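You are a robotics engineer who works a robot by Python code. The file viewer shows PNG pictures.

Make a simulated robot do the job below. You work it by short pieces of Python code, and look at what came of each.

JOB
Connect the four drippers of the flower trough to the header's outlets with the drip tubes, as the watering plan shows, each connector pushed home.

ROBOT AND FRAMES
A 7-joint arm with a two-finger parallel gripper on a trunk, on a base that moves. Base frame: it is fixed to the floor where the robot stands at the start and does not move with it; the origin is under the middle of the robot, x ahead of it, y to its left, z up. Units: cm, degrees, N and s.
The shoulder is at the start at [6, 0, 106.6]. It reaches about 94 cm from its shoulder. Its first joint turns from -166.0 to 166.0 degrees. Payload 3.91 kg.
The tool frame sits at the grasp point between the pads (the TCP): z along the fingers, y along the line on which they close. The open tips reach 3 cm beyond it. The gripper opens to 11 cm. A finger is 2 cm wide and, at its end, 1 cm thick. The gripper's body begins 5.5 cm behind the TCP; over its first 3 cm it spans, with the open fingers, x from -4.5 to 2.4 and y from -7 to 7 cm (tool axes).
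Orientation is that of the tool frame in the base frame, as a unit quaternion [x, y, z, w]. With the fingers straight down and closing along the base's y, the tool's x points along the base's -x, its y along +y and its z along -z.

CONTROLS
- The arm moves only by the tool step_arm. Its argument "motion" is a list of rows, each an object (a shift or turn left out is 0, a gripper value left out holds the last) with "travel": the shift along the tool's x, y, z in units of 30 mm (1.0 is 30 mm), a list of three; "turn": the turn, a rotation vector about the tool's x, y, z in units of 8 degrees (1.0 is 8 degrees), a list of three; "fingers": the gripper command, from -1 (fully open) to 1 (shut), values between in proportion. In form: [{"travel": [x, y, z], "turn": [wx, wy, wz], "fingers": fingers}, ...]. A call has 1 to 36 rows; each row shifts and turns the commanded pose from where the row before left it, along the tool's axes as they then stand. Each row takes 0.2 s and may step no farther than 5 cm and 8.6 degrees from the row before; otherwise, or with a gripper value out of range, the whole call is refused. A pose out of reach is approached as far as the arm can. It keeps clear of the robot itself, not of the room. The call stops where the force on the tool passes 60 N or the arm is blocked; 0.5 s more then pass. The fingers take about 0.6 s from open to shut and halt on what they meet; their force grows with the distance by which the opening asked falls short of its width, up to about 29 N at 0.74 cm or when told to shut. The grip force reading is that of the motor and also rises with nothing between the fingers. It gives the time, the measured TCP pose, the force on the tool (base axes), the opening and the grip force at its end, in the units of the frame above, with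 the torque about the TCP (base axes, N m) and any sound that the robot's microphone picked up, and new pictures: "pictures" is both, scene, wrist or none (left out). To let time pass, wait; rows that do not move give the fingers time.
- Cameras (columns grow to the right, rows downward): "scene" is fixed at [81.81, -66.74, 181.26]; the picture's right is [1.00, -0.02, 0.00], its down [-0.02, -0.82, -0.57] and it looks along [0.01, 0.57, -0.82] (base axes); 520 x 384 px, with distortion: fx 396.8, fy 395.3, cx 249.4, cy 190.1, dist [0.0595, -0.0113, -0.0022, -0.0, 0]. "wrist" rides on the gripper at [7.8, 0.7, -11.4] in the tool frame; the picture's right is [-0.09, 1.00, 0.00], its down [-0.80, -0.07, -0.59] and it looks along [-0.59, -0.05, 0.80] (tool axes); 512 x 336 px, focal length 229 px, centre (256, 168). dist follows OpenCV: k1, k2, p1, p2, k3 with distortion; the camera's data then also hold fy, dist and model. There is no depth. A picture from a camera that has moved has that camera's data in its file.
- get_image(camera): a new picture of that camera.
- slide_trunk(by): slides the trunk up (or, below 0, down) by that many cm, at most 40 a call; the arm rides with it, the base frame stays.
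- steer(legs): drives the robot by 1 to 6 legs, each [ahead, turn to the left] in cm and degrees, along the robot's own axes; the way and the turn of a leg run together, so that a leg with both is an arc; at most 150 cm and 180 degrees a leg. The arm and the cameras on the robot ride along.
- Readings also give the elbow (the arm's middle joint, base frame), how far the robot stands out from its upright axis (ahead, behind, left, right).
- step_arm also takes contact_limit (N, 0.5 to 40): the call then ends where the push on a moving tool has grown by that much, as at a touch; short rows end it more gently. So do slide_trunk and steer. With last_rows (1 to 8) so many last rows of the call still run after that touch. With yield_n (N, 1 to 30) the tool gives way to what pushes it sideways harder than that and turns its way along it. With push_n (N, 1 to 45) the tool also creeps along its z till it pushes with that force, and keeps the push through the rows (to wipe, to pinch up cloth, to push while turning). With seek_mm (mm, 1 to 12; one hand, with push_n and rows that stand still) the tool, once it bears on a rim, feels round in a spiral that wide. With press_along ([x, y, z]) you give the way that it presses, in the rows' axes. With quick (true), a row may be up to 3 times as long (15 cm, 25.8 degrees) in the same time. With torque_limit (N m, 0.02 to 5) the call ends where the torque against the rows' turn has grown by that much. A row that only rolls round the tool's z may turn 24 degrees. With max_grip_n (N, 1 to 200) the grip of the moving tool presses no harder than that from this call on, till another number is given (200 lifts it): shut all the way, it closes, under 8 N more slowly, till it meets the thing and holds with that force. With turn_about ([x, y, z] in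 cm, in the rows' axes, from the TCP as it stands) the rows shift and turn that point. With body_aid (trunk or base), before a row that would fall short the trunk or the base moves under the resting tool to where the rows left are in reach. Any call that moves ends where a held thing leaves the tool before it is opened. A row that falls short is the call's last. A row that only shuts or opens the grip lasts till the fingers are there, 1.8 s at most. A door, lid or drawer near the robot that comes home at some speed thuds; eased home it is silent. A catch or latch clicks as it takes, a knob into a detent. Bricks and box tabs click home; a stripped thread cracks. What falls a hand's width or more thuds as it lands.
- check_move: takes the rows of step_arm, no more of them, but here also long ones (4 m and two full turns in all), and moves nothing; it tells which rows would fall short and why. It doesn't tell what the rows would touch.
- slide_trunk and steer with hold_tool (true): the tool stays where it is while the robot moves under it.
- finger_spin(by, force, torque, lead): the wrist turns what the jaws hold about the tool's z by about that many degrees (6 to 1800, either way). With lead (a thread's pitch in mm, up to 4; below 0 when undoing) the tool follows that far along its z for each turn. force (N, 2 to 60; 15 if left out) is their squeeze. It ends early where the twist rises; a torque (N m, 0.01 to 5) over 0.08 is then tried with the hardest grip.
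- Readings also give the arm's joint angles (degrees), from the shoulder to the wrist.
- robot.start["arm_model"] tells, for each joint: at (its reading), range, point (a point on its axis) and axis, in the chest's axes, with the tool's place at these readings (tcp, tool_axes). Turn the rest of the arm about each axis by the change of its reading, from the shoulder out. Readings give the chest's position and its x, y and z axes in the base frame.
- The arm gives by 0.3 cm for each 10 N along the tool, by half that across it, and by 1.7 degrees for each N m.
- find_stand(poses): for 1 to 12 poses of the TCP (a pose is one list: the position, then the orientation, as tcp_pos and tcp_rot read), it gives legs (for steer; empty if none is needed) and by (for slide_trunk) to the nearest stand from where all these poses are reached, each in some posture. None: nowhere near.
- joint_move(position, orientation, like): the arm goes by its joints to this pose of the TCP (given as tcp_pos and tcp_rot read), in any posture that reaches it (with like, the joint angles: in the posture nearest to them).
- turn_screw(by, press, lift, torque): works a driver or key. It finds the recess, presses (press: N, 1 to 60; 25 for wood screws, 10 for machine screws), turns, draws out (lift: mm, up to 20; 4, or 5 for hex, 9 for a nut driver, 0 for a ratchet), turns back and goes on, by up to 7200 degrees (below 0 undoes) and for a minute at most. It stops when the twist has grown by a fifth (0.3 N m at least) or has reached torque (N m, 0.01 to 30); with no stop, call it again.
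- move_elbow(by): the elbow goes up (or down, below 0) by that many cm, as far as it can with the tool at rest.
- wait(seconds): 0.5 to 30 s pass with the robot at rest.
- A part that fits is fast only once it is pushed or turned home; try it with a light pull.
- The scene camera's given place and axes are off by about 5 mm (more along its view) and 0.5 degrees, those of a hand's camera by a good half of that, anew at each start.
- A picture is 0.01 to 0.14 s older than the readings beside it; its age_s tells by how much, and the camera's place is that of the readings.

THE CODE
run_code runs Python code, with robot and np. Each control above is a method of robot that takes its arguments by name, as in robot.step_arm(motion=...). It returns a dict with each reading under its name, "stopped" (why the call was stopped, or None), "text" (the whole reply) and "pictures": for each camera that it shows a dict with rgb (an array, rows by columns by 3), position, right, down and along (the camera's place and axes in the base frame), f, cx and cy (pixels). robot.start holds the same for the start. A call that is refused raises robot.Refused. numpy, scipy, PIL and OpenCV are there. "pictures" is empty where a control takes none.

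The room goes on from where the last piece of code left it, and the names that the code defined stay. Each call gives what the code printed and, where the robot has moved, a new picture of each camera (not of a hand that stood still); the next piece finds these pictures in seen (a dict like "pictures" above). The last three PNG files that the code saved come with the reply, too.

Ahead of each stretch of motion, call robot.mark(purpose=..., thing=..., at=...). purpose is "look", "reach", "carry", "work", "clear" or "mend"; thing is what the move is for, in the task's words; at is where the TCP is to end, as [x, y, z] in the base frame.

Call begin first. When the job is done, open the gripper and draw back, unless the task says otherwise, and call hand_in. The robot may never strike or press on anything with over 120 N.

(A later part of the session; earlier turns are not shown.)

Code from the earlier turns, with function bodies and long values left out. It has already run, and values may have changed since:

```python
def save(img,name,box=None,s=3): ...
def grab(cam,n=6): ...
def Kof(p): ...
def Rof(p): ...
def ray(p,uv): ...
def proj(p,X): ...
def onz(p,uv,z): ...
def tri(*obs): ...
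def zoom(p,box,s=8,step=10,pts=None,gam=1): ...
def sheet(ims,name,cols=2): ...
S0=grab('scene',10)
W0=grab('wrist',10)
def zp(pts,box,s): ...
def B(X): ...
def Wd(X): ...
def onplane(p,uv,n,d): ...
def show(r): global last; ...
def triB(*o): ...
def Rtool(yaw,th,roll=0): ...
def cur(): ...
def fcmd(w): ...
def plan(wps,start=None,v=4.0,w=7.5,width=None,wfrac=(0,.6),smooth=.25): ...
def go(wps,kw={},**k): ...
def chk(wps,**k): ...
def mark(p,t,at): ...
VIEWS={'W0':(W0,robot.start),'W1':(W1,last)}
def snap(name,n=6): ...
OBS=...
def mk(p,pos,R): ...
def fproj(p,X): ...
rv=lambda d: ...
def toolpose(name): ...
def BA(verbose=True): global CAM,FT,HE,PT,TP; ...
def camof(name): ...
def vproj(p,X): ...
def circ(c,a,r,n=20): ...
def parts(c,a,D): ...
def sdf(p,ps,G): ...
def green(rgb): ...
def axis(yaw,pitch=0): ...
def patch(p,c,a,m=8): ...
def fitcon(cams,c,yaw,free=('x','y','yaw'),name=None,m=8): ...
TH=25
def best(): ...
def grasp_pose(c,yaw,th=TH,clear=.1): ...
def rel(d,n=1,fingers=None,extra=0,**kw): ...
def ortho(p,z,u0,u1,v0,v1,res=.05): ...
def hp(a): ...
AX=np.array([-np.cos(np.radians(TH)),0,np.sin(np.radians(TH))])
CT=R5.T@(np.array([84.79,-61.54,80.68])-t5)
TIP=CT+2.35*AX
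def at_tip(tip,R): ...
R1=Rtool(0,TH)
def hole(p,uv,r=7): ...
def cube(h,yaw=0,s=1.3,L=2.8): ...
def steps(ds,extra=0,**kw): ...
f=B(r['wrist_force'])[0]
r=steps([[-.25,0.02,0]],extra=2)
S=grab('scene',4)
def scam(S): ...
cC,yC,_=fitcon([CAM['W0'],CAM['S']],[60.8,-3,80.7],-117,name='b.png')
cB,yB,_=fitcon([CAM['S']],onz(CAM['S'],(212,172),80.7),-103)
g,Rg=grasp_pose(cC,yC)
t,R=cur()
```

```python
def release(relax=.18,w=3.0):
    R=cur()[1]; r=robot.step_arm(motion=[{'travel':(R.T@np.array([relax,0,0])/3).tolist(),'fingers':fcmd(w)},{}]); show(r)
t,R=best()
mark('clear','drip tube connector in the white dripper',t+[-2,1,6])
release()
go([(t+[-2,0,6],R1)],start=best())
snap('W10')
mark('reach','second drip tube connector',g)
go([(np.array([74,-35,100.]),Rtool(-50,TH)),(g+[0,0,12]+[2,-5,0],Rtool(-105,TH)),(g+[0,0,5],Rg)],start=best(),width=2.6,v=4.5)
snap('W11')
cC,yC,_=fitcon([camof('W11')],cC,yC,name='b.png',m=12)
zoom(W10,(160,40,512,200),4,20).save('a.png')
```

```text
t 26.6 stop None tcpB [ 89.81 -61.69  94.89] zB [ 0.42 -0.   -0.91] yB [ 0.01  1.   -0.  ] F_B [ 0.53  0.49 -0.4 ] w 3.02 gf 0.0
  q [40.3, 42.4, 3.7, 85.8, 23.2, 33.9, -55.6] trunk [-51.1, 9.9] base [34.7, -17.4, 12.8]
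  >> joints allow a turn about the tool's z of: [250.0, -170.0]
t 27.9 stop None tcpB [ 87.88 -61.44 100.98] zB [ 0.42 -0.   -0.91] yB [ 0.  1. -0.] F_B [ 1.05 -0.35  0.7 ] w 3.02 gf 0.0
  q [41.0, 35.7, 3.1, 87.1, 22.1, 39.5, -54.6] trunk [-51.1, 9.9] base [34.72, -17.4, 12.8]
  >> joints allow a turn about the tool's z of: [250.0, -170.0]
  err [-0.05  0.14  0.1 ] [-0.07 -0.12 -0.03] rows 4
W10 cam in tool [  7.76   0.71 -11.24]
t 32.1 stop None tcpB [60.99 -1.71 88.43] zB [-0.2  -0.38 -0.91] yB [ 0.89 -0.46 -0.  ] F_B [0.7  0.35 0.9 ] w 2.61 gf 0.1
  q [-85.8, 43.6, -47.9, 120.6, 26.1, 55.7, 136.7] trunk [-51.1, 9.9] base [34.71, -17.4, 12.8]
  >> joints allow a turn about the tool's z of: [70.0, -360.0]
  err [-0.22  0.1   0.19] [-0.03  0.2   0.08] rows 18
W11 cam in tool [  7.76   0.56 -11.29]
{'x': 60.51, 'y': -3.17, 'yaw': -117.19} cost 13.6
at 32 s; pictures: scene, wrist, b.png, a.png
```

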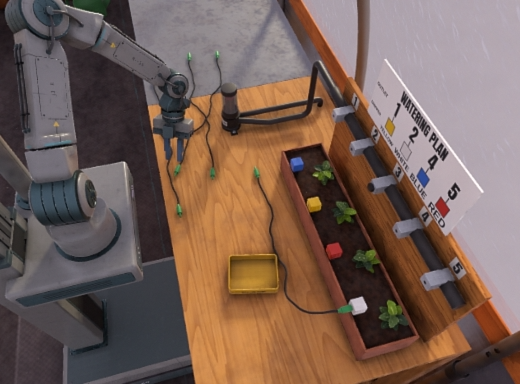

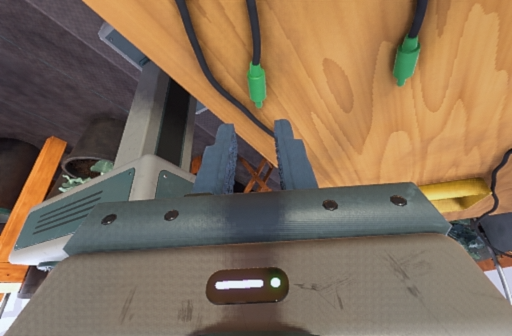

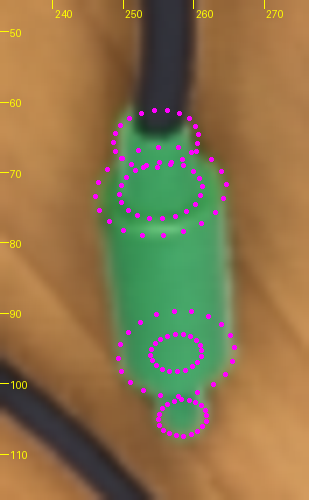

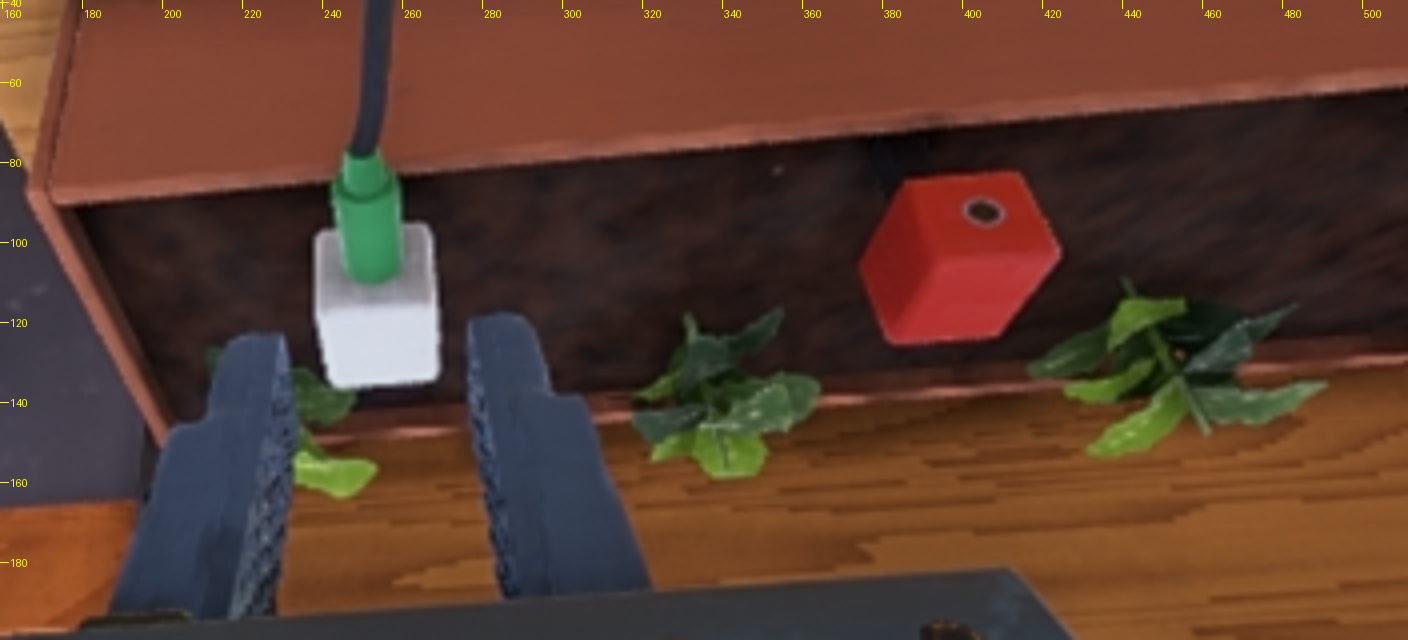

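```python
def pick(c,yaw,view,th=TH):
    global CT,TIP,AX
    g,Rg=grasp_pose(c,yaw,th,clear=-.02)
    mark('reach','drip tube connector',g)
    go([(g+[0,0,.7],Rg)],start=toolpose(view),v=2.5)
    t,R=best(); d=g-t; d=np.array([d[0]*.5,d[1]*.5,(d[2]-.7)/2]); 
    r=rel(d,n=2,contact_limit=4)
    r=robot.step_arm(motion=[{'fingers':1}]); show(r)
    snap('WG'); t,R=toolpose('WG'); print('off',t-g)
    AX=np.array([-np.cos(np.radians(th)),0,np.sin(np.radians(th))])
    c2,y2,_=fitcon([camof('WG')],c,yaw,free=('x','y'))
    print('CT from before',R.T@(c-t),'now',R.T@(c2-t))
    CT=R.T@((c+c2)/2-t); CT[1]=0; TIP=CT+2.35*AX
    zoom(WG,(225,100,290,180),9,5,pts=vproj(camof('WG'),[t+R@TIP])).save('a.png')
OBS['red'].update(W10=hole(W10,(405,92.3)),W7=hole(W7,(431,146)))
BA(['white','red','yellow','Dtip'])
cC,yC,_=fitcon([camof('W11')],cC,yC)
cB,yB,_=fitcon([camof('W11')],cB,yB,name='b.png',m=12)
pick(cC,yC,'W11')
```

```text
hole [405.45  92.54] size [7.5  5.12]
hole [431.24 145.88] size [9.25 6.62]
cost 24.6 he [-0.3  -0.04  0.03 -0.32  0.02 -0.22] scene [-0.31  0.25 -0.22 -0.01  0.36 -0.37] finger [0.94 2.84]
Dtip [ 84.75 -63.83  80.79] sd [0.06 0.1  0.14] {'S': [-0.4, 0.1], 'W1': [-0.3, 0.4], 'W2': [0.2, 0.0], 'W3': [-0.3, 0.1], 'W4': [0.2, -0.1]}
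white [ 92.36 -61.59  92.53] sd [0.14 0.07 0.14] {'S': [-0.1, 0.2], 'W2': [0.1, 0.1], 'W6': [0.0, -0.0]}
yellow [ 92.53 -33.65  92.44] sd [0.22 0.16 0.23] {'S': [0.0, 0.2], 'W2': [0.1, 0.0]}
red [ 92.44 -47.64  92.47] sd [0.11 0.09 0.14] {'S': [-0.1, -0.4], 'W2': [-0.0, 0.0], 'W6': [-0.1, 0.1], 'W10': [-0.0, -0.1], 'W7': [0.1, -0.0]}
{'x': 60.51, 'y': -3.17, 'yaw': -117.16} cost 9.6
{'x': 70.97, 'y': -7.38, 'yaw': -101.17} cost 10.9
t 33.5 stop None tcpB [61.18 -2.22 83.7 ] zB [-0.19 -0.38 -0.91] yB [ 0.89 -0.45  0.01] F_B [ 1.33  0.4  -0.6 ] w 2.61 gf 0.1
  q [-82.4, 48.8, -43.5, 120.8, 30.0, 49.9, 134.2] trunk [-51.1, 9.9] base [34.71, -17.4, 12.8]
  >> joints allow a turn about the tool's z of: [70.0, -360.0]
  err [ 0.06 -0.24 -0.12] [-0.21 -0.32  0.3 ] rows 4
t 34.3 stop None tcpB [61.08 -2.2  83.28] zB [-0.19 -0.38 -0.91] yB [ 0.89 -0.45  0.01] F_B [-0.29  0.07  0.  ] w 2.61 gf 0.1
  q [-82.0, 49.5, -42.9, 120.6, 30.5, 49.4, 134.0] trunk [-51.1, 9.9] base [34.71, -17.4, 12.8]
  >> joints allow a turn about the tool's z of: [70.0, -360.0]
t 35.2 stop None tcpB [61.09 -2.18 83.26] zB [-0.19 -0.38 -0.91] yB [ 0.89 -0.45  0.01] F_B [0.14 1.   0.1 ] w 1.24 gf 29.1
  q [-82.0, 49.5, -42.9, 120.5, 30.5, 49.5, 134.1] trunk [-51.1, 9.9] base [34.71, -17.4, 12.8]
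  >> mean force: [0.02, -0.02, -0.19]
  >> joints allow a turn about the tool's z of: [70.0, -360.0]
WG cam in tool [  7.99   0.62 -11.45]
off [-0.03 -0.11  0.12]
{'x': 60.5, 'y': -3.27} cost 54.1
CT from before [-0.05 -0.05  2.83] now [-0.13 -0.01  2.87]
at 35 s; pictures: scene, wrist, b.png, a.png
```

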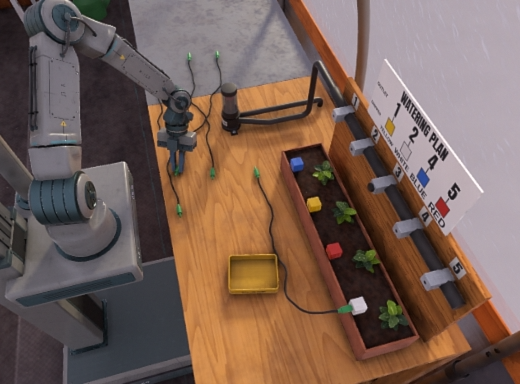

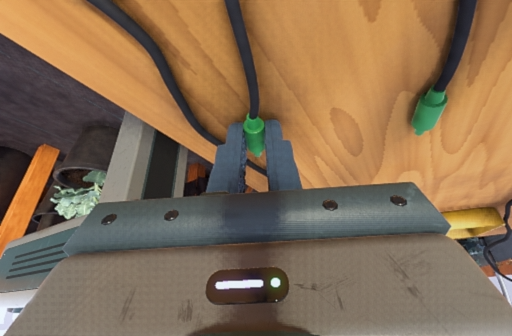

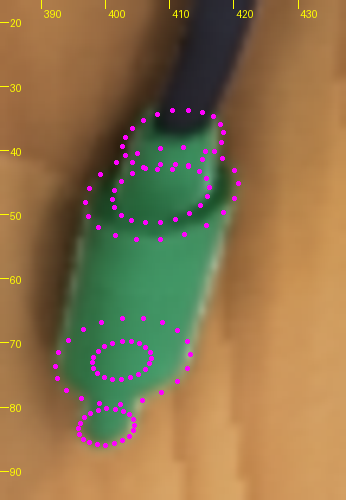

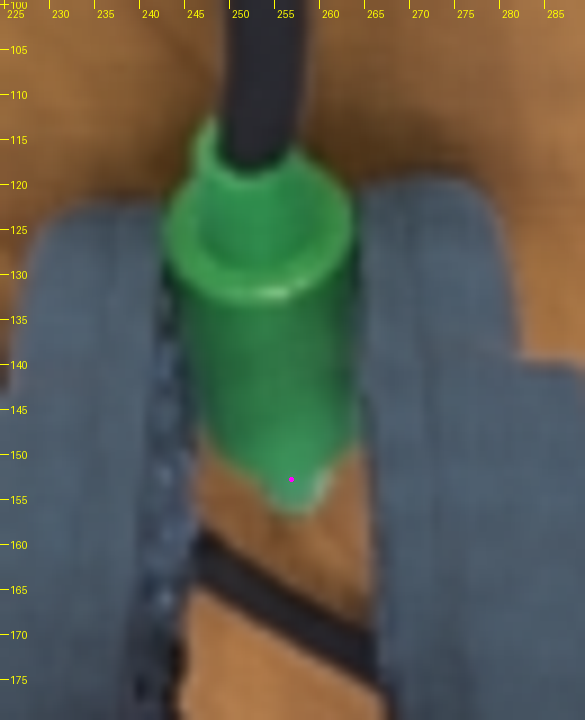

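```python
blue0=np.array([92.5,-19.65,92.45])
pre=at_tip(blue0-[4,0,0],R1); t,R=toolpose('WG')
mark('carry','second drip tube connector to the blue dripper',pre[0])
go([(t+[.5,-3,6],Rtool(-108,TH)),(np.array([72,-17,95.]),Rtool(-55,TH)),pre],start=(t,R),v=3.5)
snap('W12'); t,R=toolpose('W12')
zoom(W12,(215,95,295,205),9,pts=vproj(camof('W12'),[blue0,t+R@TIP])).save('a.png')
```

```text
t 39.2 stop None tcpB [ 85.06 -19.97  94.69] zB [ 0.42  0.   -0.91] yB [-0.  1.  0.] F_B [ 0.53  0.9  -0.5 ] w 1.24 gf 28.6
  q [-9.6, 22.8, -1.6, 122.9, -14.6, 9.8, 21.4] trunk [-51.1, 9.9] base [34.71, -17.4, 12.8]
  >> joints allow a turn about the tool's z of: [230.0, -250.0]
  err [ 0.19 -0.32 -0.3 ] [ 0.03 -0.02  0.11] rows 18
W12 cam in tool [  7.89   0.85 -11.46]
at 39 s; pictures: scene, wrist, a.png
```

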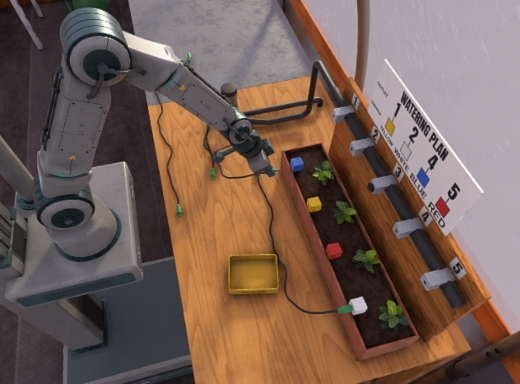

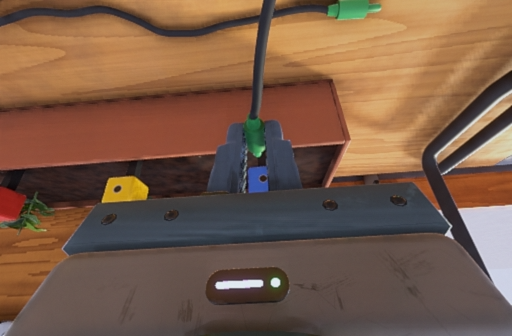

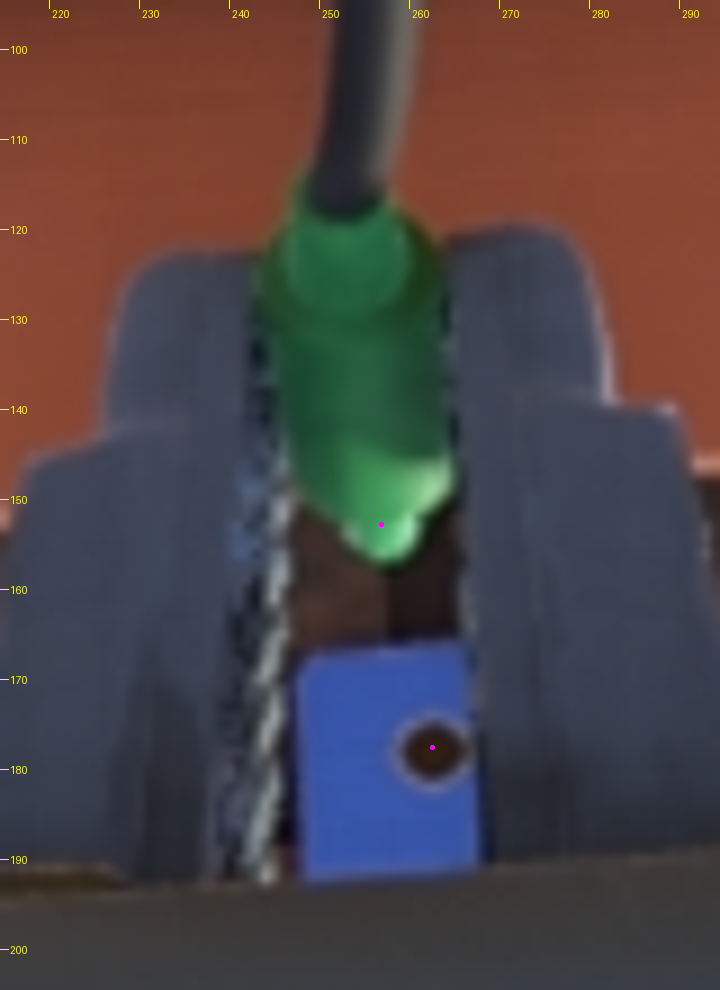

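```python
def aim(view,huv,tuv,uface):
    global TIP
    p=camof(view); t,R=TP[view] if view in CAM else toolpose(view)
    tip=onplane(p,tuv,np.array([1.,0,0]),(t+R@TIP)[0]); TIP=R.T@(tip-t)
    h=onplane(p,huv,np.array([1.,0,0]),uface); print('hole',h,'tip',tip,'d',h-tip); return h,h-tip
def closeup(name,h):
    snap(name); t,R=toolpose(name); print('tip',t+R@TIP)
    zoom(VIEWS[name][0],(235,135,280,180),16,5,pts=vproj(camof(name),[t+R@TIP,t+R@(TIP+(h[0]-(t+R@TIP)[0])*AX)])).save('a.png')
h,d=aim('W12',(262.6,177.8),(257.2,153.3),92.5)
mark('work','second drip tube connector into the blue dripper',at_tip(h+[1.3,0,0],R1)[0])
r=rel(d-[.8,0,0],n=3)
closeup('W13',h)
```

```text
hole [ 92.5  -19.65  92.48] tip [ 88.64 -19.87  92.2 ] d [3.86 0.23 0.28]
t 40.2 stop None tcpB [ 87.95 -19.63  94.93] zB [ 0.42 -0.   -0.91] yB [0. 1. 0.] F_B [-0.06  1.04 -0.1 ] w 1.24 gf 29.2
  q [-8.0, 25.8, 0.0, 117.1, -13.8, 12.8, 20.3] trunk [-51.1, 9.9] base [34.71, -17.4, 12.8]
  >> joints allow a turn about the tool's z of: [230.0, -240.0]
W13 cam in tool [  7.9    0.78 -11.39]
tip [ 91.54 -19.58  92.4 ]
at 40 s; pictures: scene, wrist, a.png
```

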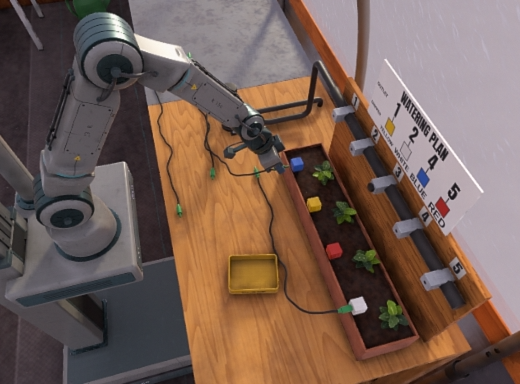

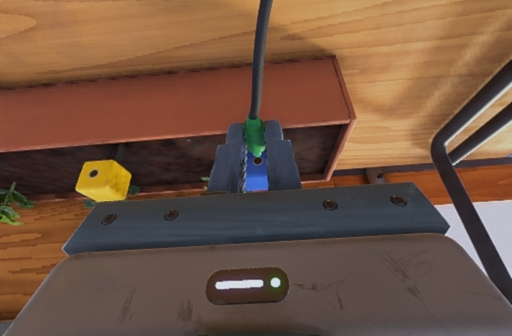

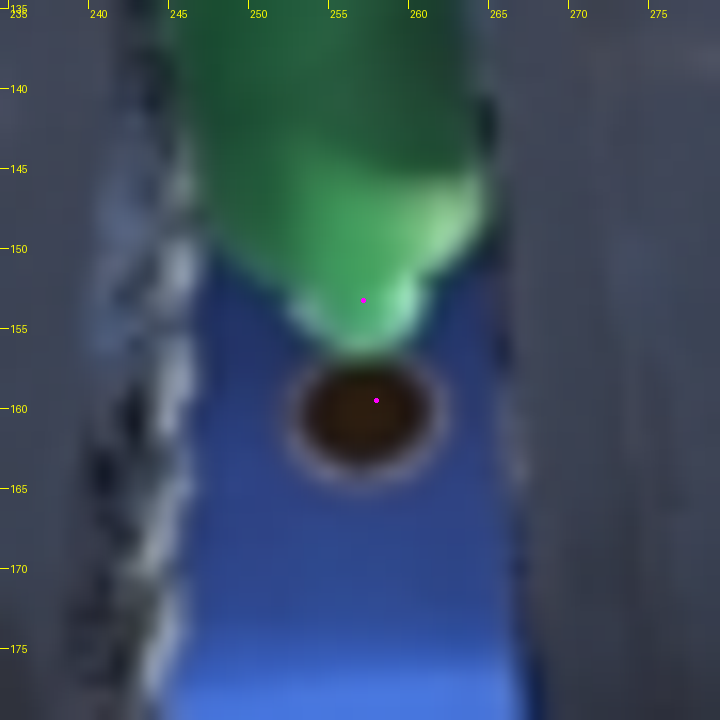

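```python
def plug(d,lim=16):
    tot=d[0]+1.7
    r=steps([[.5,d[1],d[2]]]+[[(tot-.5)/5,0,0]]*5,contact_limit=lim)
    return r
def pull(r,want=4.):
    f=B(r['wrist_force'])[0]
    return steps([[-(want-f)/23/2,0,0]]*2,extra=2)
h,d=aim('W13',(257.3,160.3),(257.1,153.3),92.5)
r=plug(d)
if 'snap' in r['text'] and not r['stopped'] and B(r['wrist_force'])[0]<-6: r=pull(r)
snap('W14'); zoom(W14,(225,105,290,185),8,5).save('a.png')
```

```text
hole [ 92.5  -19.65  92.46] tip [ 91.54 -19.59  92.39] d [ 0.96 -0.06  0.07]
t 42.1 stop None tcpB [ 90.03 -19.7   94.95] zB [ 0.41 -0.   -0.91] yB [ 0.  1. -0.] F_B [-8.9   0.19 -2.6 ] w 1.24 gf 28.7
  q [-6.2, 28.3, 1.7, 112.0, -13.0, 16.1, 18.7] trunk [-51.1, 9.9] base [34.7, -17.4, 12.8]
  >> joints allow a turn about the tool's z of: [220.0, -240.0]
  >> heard: snap
  tip [ 93.68 -19.58  92.4 ]
t 43.0 stop None tcpB [ 90.01 -19.72  94.92] zB [ 0.42  0.   -0.91] yB [0. 1. 0.] F_B [ 0.08  2.04 -3.1 ] w 1.24 gf 29.0
  q [-6.4, 28.0, 1.4, 112.8, -13.2, 15.0, 18.9] trunk [-51.1, 9.9] base [34.73, -17.39, 12.8]
  >> mean force: [0.04, 1.11, -2.32]
  >> joints allow a turn about the tool's z of: [220.0, -240.0]
  tip [ 93.65 -19.65  92.37]
W14 cam in tool [  7.77   0.79 -11.33]
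at 43 s; pictures: scene, wrist, a.png
```

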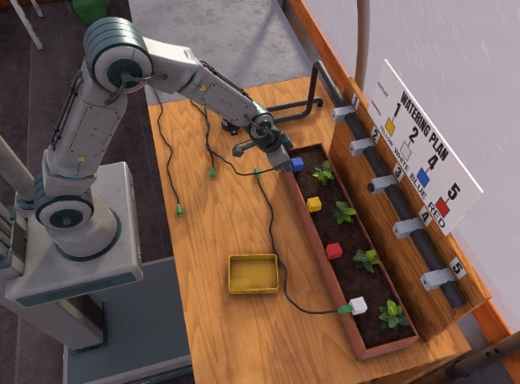

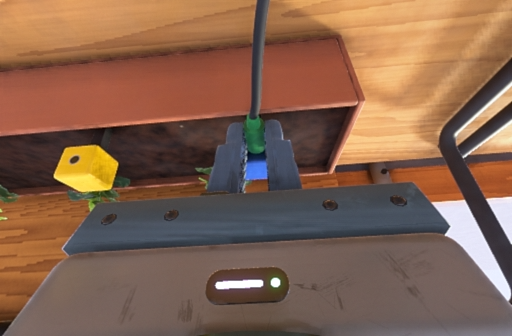

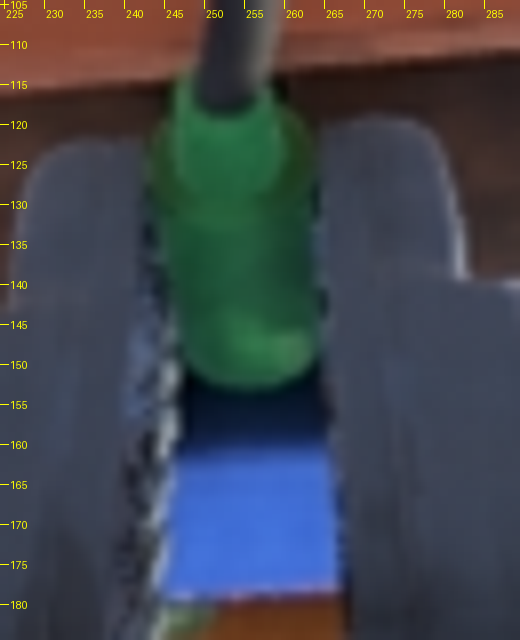

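```python
r=steps([[-.25,0,0]],extra=2)
t,R=best()
if B(r['wrist_force'])[0]>2:
    mark('clear','drip tube connector in the blue dripper',t+[-4,0,7])
    release(.22,2.6)
    go([(t+[-1,0,3],R1),(t+[-5,1,7.5],Rtool(-15,TH))],start=best())
    snap('W15'); S=grab('scene',4); zoom(S,(130,40,320,230),6,10).save('a.png')
```

```text
t 43.7 stop None tcpB [ 90.   -19.71  94.91] zB [ 0.42  0.   -0.91] yB [-0.  1.  0.] F_B [ 4.24  0.93 -3.1 ] w 1.24 gf 29.5
  q [-6.6, 27.9, 1.2, 113.0, -13.2, 14.5, 19.0] trunk [-51.1, 9.9] base [34.72, -17.4, 12.8]
  >> mean force: [3.57, 2.59, -3.49]
  >> joints allow a turn about the tool's z of: [220.0, -240.0]
  tip [ 93.69 -19.63  92.45]
t 44.4 stop None tcpB [ 90.12 -19.8   95.  ] zB [ 0.43  0.   -0.91] yB [0. 1. 0.] F_B [0.97 0.59 0.4 ] w 2.58 gf 0.0
  q [-6.4, 27.8, 1.4, 112.9, -13.2, 14.6, 18.9] trunk [-51.1, 9.9] base [34.7, -17.4, 12.8]
  >> joints allow a turn about the tool's z of: [220.0, -240.0]
t 46.0 stop None tcpB [ 85.02 -18.62 102.7 ] zB [ 0.4  -0.11 -0.91] yB [0.27 0.96 0.  ] F_B [-0.2   0.46  0.6 ] w 2.58 gf 0.1
  q [-22.5, 15.6, -11.0, 117.3, -18.5, 26.2, 42.3] trunk [-51.1, 9.9] base [34.72, -17.4, 12.8]
  >> joints allow a turn about the tool's z of: [200.0, -250.0]
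  err [-0.03  0.03  0.26] [ 0.1   0.16 -0.41] rows 5
W15 cam in tool [  7.87   0.91 -11.35]
at 46 s; pictures: scene, wrist, a.png
```

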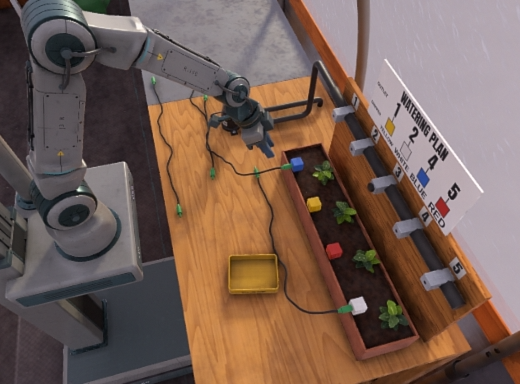

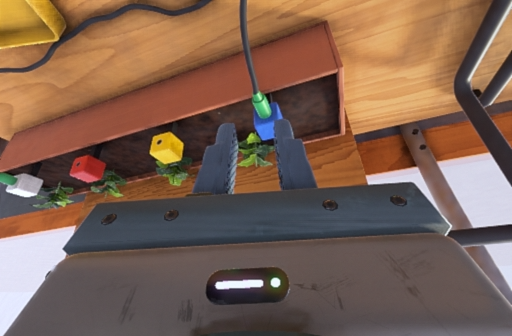

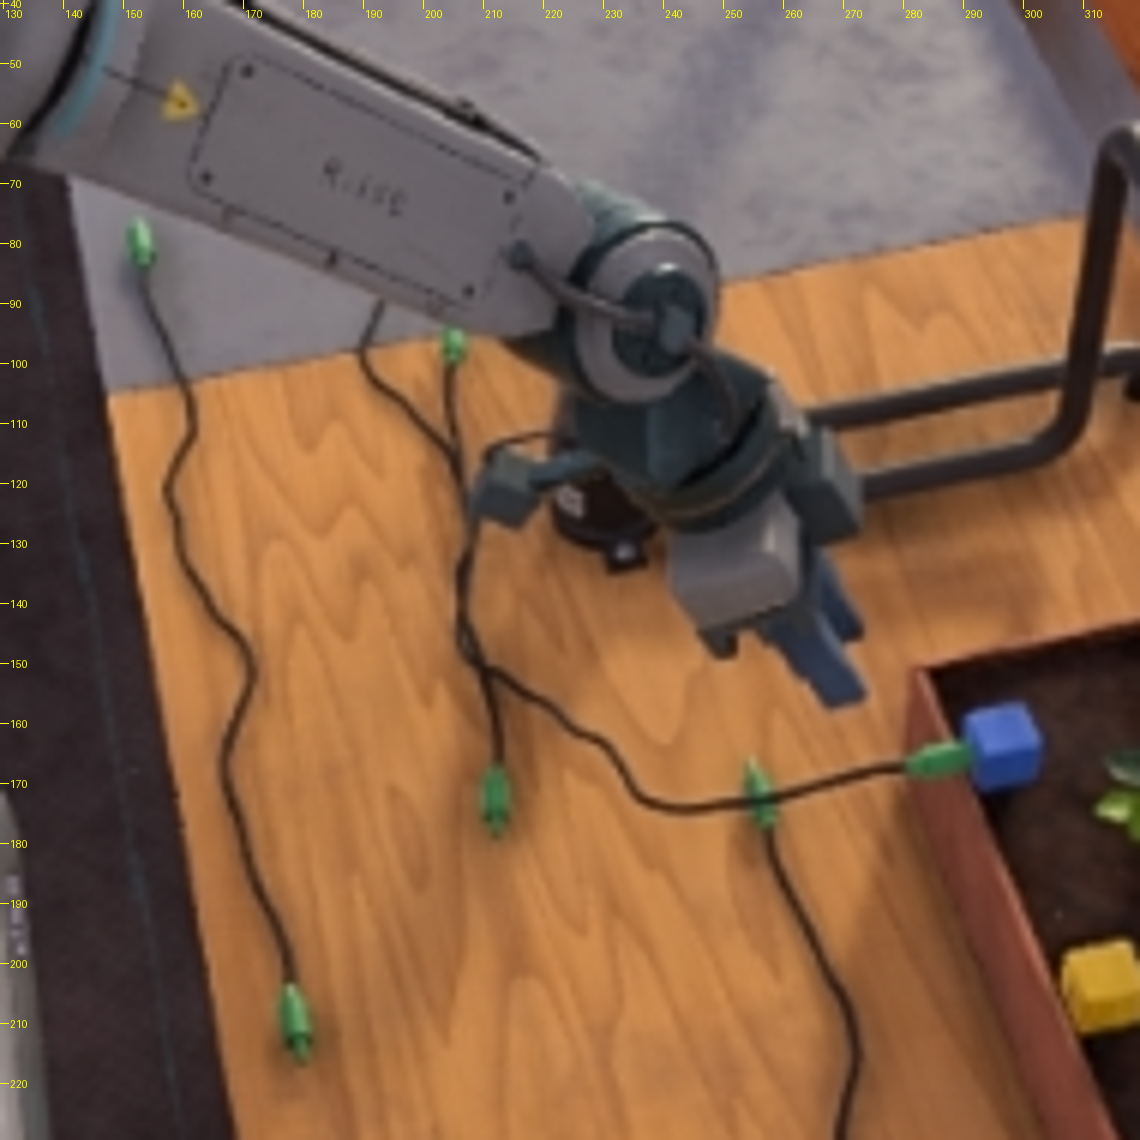

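```python
print('C free',onz(CAM['S'],(205,96),80.7))
g,Rg=grasp_pose(cB,yB)
mark('reach','third drip tube connector',g)
go([(g+[2,-2,11],Rtool(-80,TH)),(g+[0,0,4],Rg)],start=toolpose('W15'))
snap('W16')
cB,yB,_=fitcon([camof('W16')],cB,yB,name='b.png',m=12)
```

```text
C free [76.18 27.68 80.7 ]
t 49.0 stop None tcpB [71.17 -6.3  87.04] zB [-0.08 -0.41 -0.91] yB [ 0.98 -0.19  0.  ] F_B [ 0.01 -1.24  0.4 ] w 2.58 gf 0.1
  q [-56.7, 40.0, -24.4, 113.8, -2.7, 47.1, 137.5] trunk [-51.1, 9.9] base [34.71, -17.4, 12.8]
  >> joints allow a turn about the tool's z of: [90.0, -360.0]
  err [-0.05 -0.24 -0.2 ] [ 0.07 -0.04  0.11] rows 13
W16 cam in tool [  8.05   0.65 -11.44]
{'x': 71.07, 'y': -7.42, 'yaw': -101.02} cost 8.0
at 49 s; pictures: scene, wrist, b.png
```

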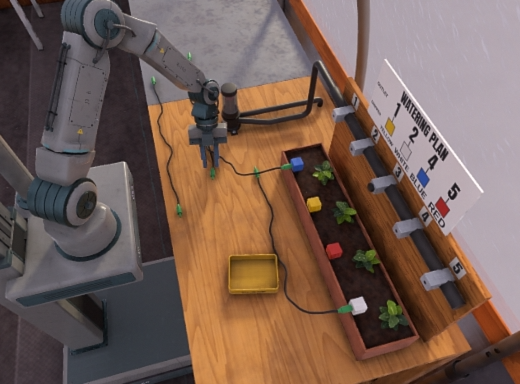

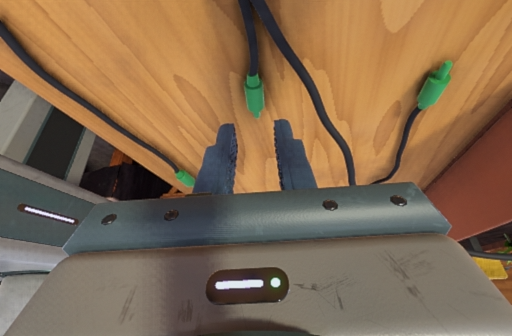

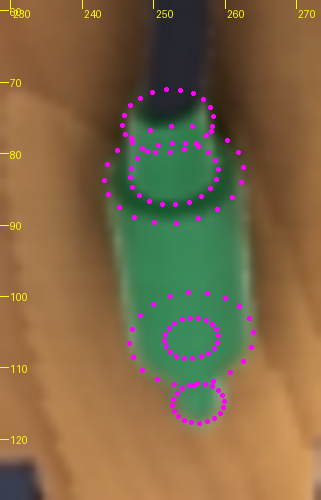

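```python
cD2,yD2,_=fitcon([camof('W16')],onz(camof('W16'),(433,90),80.7),90)
pick(cB,yB,'W16')
```

```text
{'x': 84.53, 'y': -10.98, 'yaw': 86.48} cost 9.0
t 50.1 stop None tcpB [71.31 -6.1  83.78] zB [-0.08 -0.41 -0.91] yB [ 0.98 -0.19 -0.  ] F_B [ 0.67  0.66 -0.5 ] w 2.58 gf 0.1
  q [-55.8, 44.1, -23.3, 113.1, -1.5, 43.7, 137.4] trunk [-51.1, 9.9] base [34.71, -17.4, 12.8]
  >> joints allow a turn about the tool's z of: [90.0, -360.0]
  err [-0.02 -0.   -0.04] [0.09 0.   0.21] rows 3
t 51.0 stop None tcpB [71.32 -6.17 83.17] zB [-0.08 -0.41 -0.91] yB [ 0.98 -0.19 -0.  ] F_B [1.38 0.59 0.4 ] w 2.58 gf 0.0
  q [-55.6, 45.0, -23.1, 113.0, -1.3, 42.9, 137.4] trunk [-51.1, 9.9] base [34.71, -17.4, 12.8]
  >> joints allow a turn about the tool's z of: [90.0, -360.0]
t 51.5 stop None tcpB [71.33 -6.15 83.16] zB [-0.08 -0.41 -0.91] yB [ 0.98 -0.19 -0.  ] F_B [ 0.03 -0.32 -0.4 ] w 1.21 gf 29.4
  q [-55.6, 45.0, -23.1, 113.0, -1.3, 42.9, 137.4] trunk [-51.1, 9.9] base [34.71, -17.4, 12.8]
  >> mean force: [0.39, 0.22, 0.59]
  >> joints allow a turn about the tool's z of: [90.0, -360.0]
WG cam in tool [  7.84   0.67 -11.46]
off [-0.   -0.03  0.06]
{'x': 71.06, 'y': -7.42} cost 23.5
CT from before [-0.15 -0.01  2.8 ] now [-0.15 -0.01  2.81]
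at 52 s; pictures: scene, wrist, a.png
```

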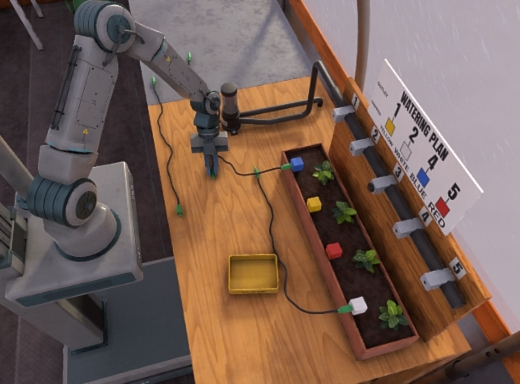

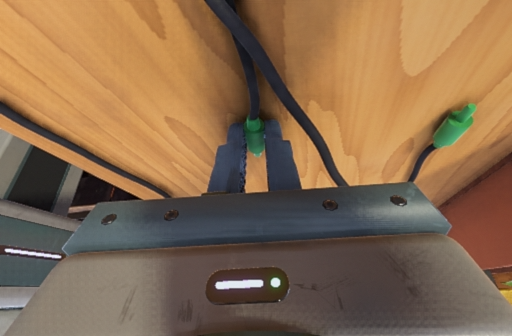

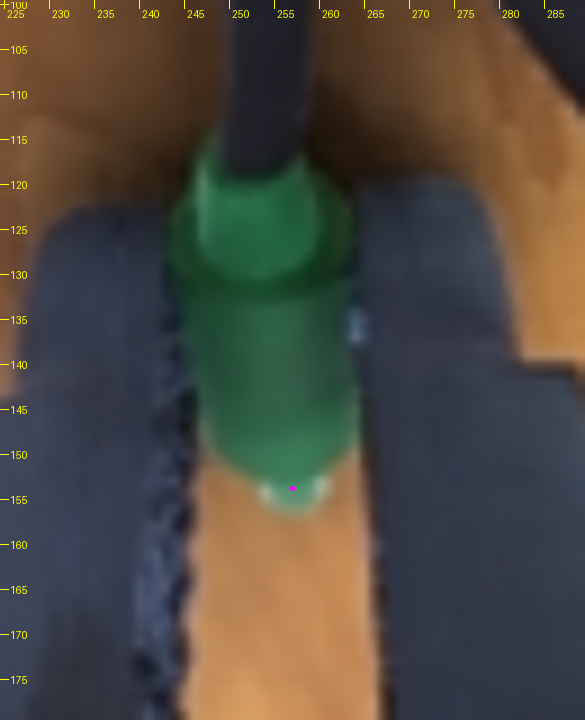

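```python
pre=at_tip(PT['red']-[4,0,0],R1); t,R=toolpose('WG')
mark('carry','third drip tube connector to the red dripper',pre[0])
go([(t+[-.7,-2.5,1.5],R),(np.array([68.5,-18,86.]),Rtool(-92,TH)),(np.array([70,-32,89.]),Rtool(-70,TH))],start=(t,R),v=3)
S=grab('scene',4); zoom(S,(130,40,320,230),6,10).save('a.png')
```

```text
t 54.1 stop None tcpB [ 70.01 -31.95  89.22] zB [ 0.14 -0.4  -0.91] yB [ 0.94  0.34 -0.01] F_B [-0.59  0.97  0.2 ] w 1.21 gf 29.2
  q [-39.3, 28.2, -40.3, 140.9, -33.2, 11.5, 105.5] trunk [-51.1, 9.9] base [34.71, -17.4, 12.8]
  >> joints allow a turn about the tool's z of: [170.0, -310.0]
  err [0.01 0.05 0.22] [-0.25  0.29 -0.28] rows 11
at 54 s; pictures: scene, wrist, a.png
```

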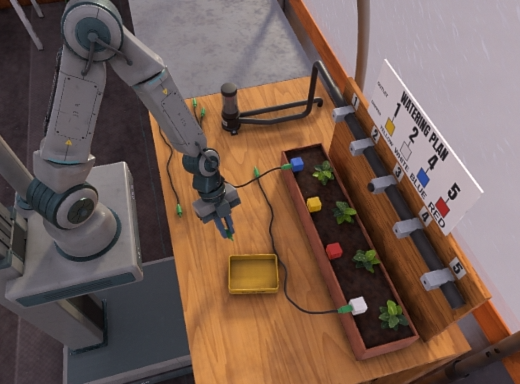

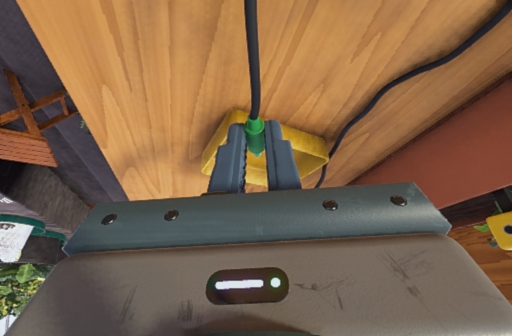

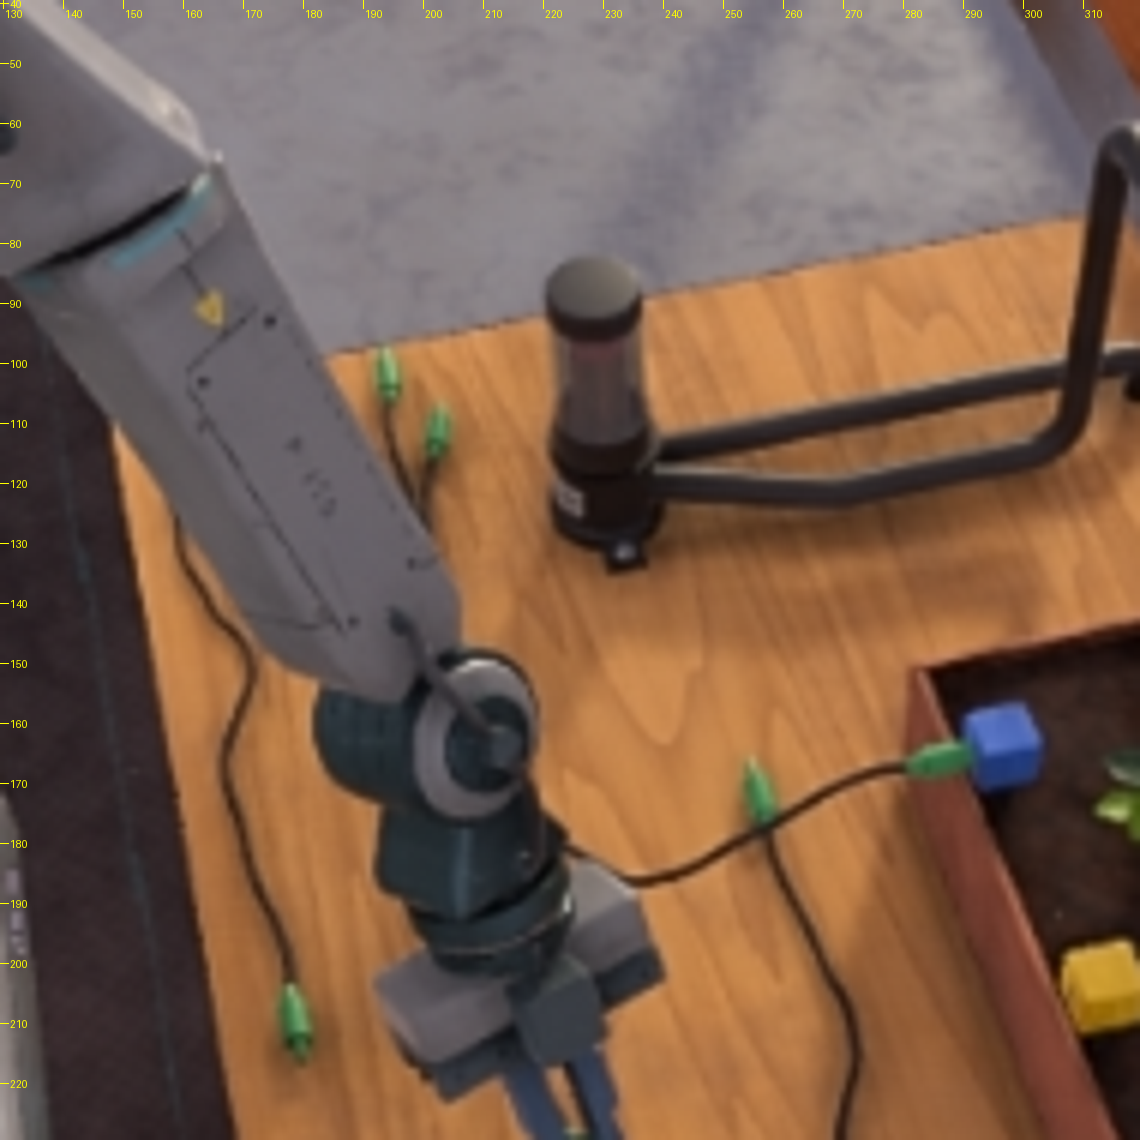

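```python
go([(np.array([76,-43,94.]),Rtool(-35,TH)),pre],start=best(),v=3.5)
snap('W17'); t,R=toolpose('W17')
zoom(W17,(225,105,290,195),9,pts=vproj(camof('W17'),[PT['red'],t+R@TIP])).save('a.png')
S=grab('scene',4); zoom(S,(140,70,350,310),5,10).save('b.png')
```

```text
t 57.4 stop None tcpB [ 84.75 -47.61  94.75] zB [ 0.42  0.   -0.91] yB [0. 1. 0.] F_B [-0.85  0.31 -0.5 ] w 1.21 gf 29.3
  q [63.4, 36.2, 45.1, 113.0, -37.8, 20.6, 3.4] trunk [-51.1, 9.9] base [34.71, -17.4, 12.8]
  >> joints allow a turn about the tool's z of: [250.0, -200.0]
  err [-0.02  0.02 -0.2 ] [ 0.06 -0.   -0.01] rows 11
W17 cam in tool [  7.83   0.82 -11.58]
at 58 s; pictures: scene, wrist, a.png, b.png
```

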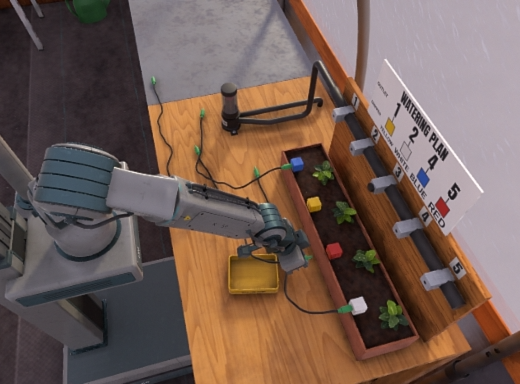

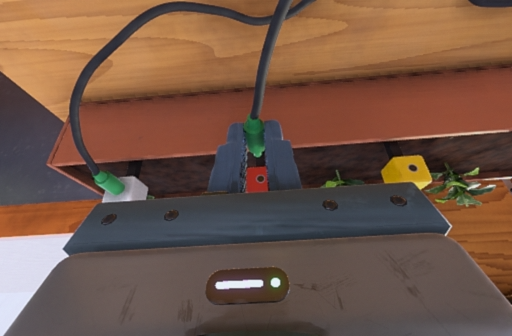

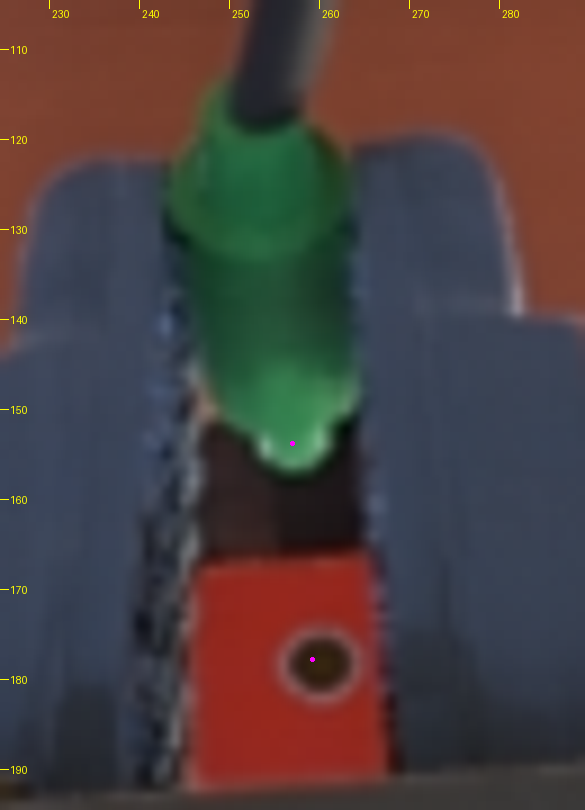

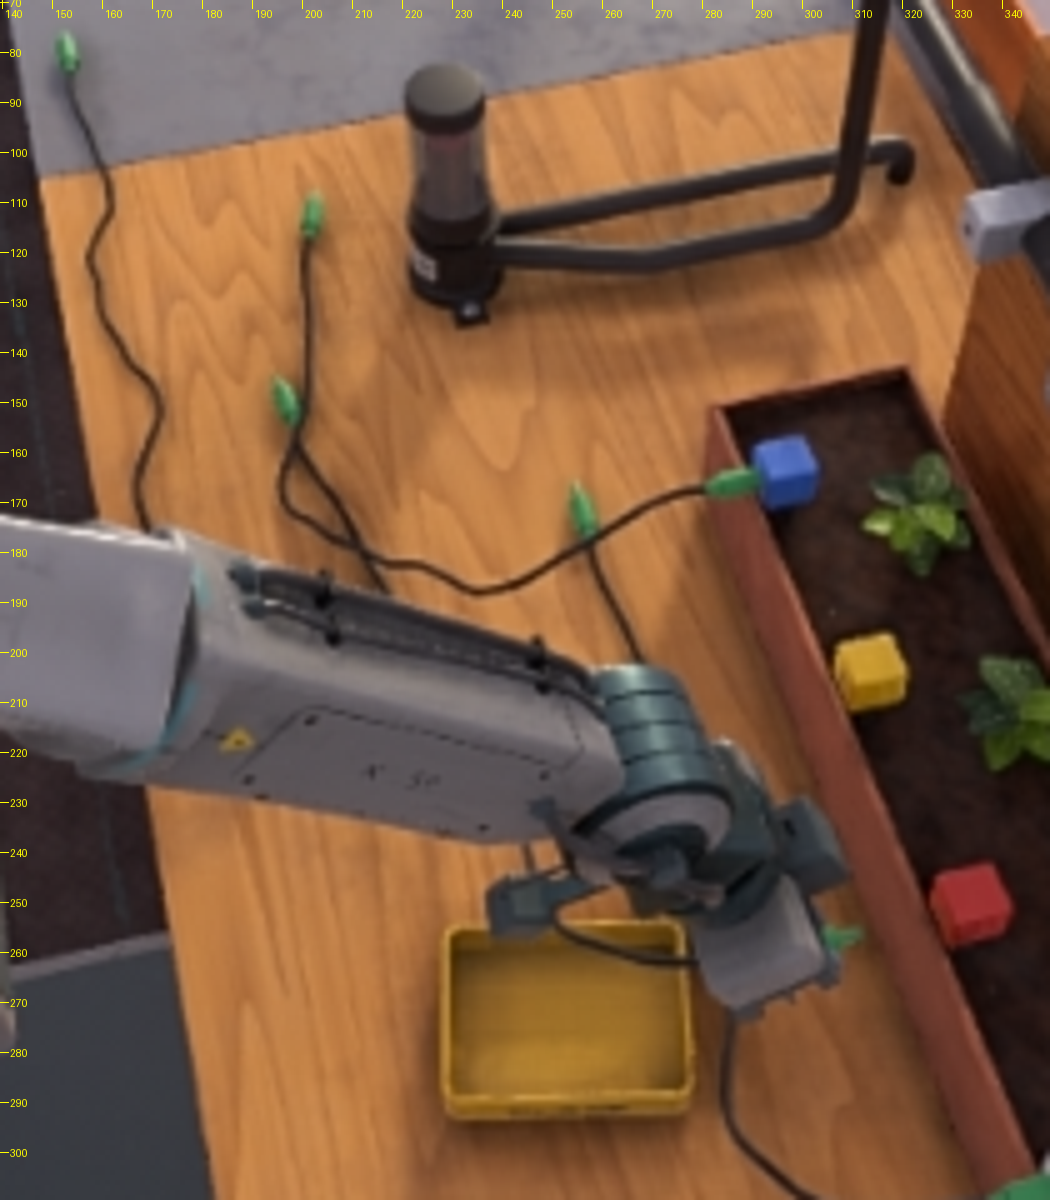

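```python
h,d=aim('W17',(260.2,178.2),(257,153.4),92.47)
mark('work','third drip tube connector into the red dripper',at_tip(h+[1.3,0,0],R1)[0])
r=rel(d-[.9,0,0],n=3)
closeup('W18',h)
```

```text
hole [ 92.47 -47.54  92.5 ] tip [ 88.37 -47.55  92.32] d [4.1  0.01 0.18]
t 58.6 stop None tcpB [ 87.79 -47.57  95.01] zB [ 0.42 -0.   -0.91] yB [ 0.  1. -0.] F_B [ 0.61 -0.04  0.  ] w 1.21 gf 29.0
  q [59.2, 38.8, 43.8, 107.2, -37.7, 23.6, 4.0] trunk [-51.1, 9.9] base [34.71, -17.4, 12.8]
  >> joints allow a turn about the tool's z of: [250.0, -200.0]
W18 cam in tool [  7.69   0.73 -11.43]
tip [ 91.51 -47.57  92.54]
at 59 s; pictures: scene, wrist, a.png
```

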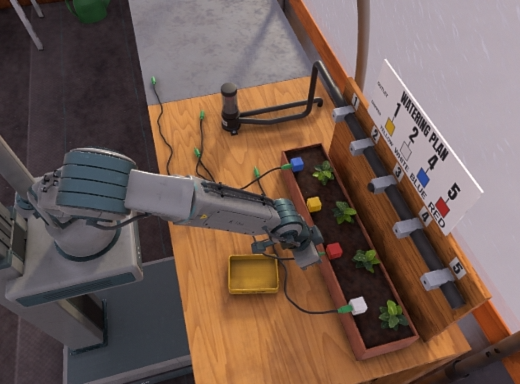

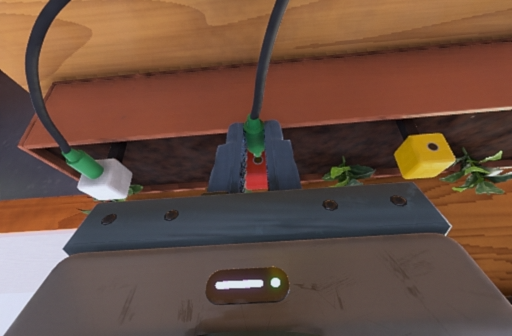

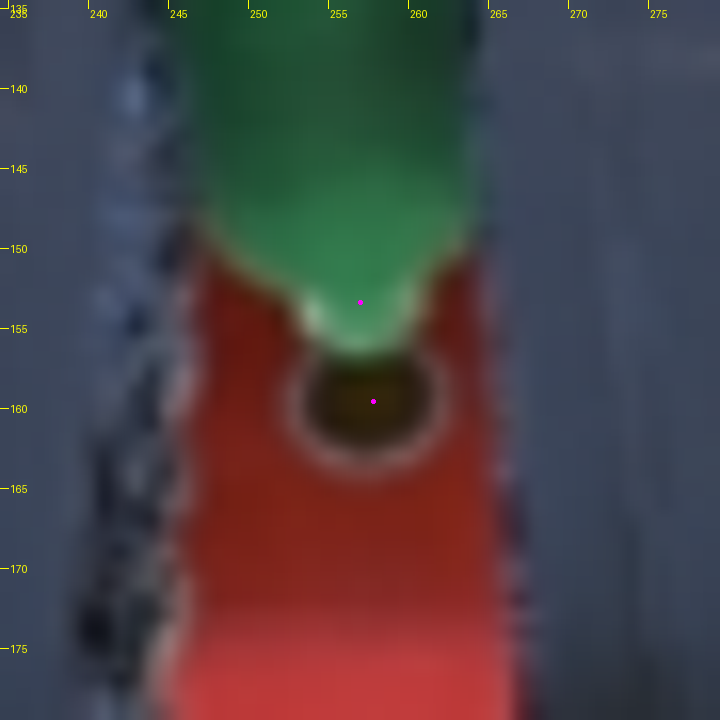

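```python
def pull(r,want=4.):
    f=B(r['wrist_force'])[0]
    r=steps([[-(want-f)/18.5/2,0,0]]*2,extra=2)
    f=B(r['mean force'])[0] if 'mean force' in r else B(r['wrist_force'])[0]
    if f<2: r=steps([[-(want-f)/20,0,0]],extra=2)
    return r
h,d=aim('W18',(257.4,159.4),(257,153.4),92.47)
r=plug(d)
if 'snap' in r['text'] and not r['stopped'] and B(r['wrist_force'])[0]<-6: r=pull(r)
snap('W19'); zoom(W19,(225,105,290,185),8,5).save('a.png')
```

```text
hole [ 92.47 -47.61  92.52] tip [ 91.51 -47.57  92.54] d [ 0.96 -0.04 -0.02]
t 63.2 stop None tcpB [ 90.12 -47.61  94.95] zB [ 0.41  0.   -0.91] yB [0. 1. 0.] F_B [-9.76  1.32 -0.3 ] w 1.21 gf 28.8
  q [56.3, 41.2, 43.0, 102.3, -37.4, 26.6, 3.9] trunk [-51.1, 9.9] base [34.7, -17.4, 12.8]
  >> joints allow a turn about the tool's z of: [250.0, -200.0]
  >> heard: snap
  tip [ 93.72 -47.61  92.4 ]
t 64.1 stop None tcpB [ 90.08 -47.59  94.9 ] zB [ 0.43 -0.   -0.9 ] yB [ 0.  1. -0.] F_B [ 5.81 -1.92 -1.5 ] w 1.21 gf 29.8
  q [56.5, 40.5, 42.6, 103.6, -37.7, 24.7, 4.4] trunk [-51.1, 9.9] base [34.74, -17.39, 12.8]
  >> mean force: [4.54, -0.78, -0.95]
  >> joints allow a turn about the tool's z of: [250.0, -200.0]
  tip [ 93.76 -47.59  92.42]
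W19 cam in tool [  7.8    0.71 -11.42]
at 64 s; pictures: scene, wrist, a.png
```

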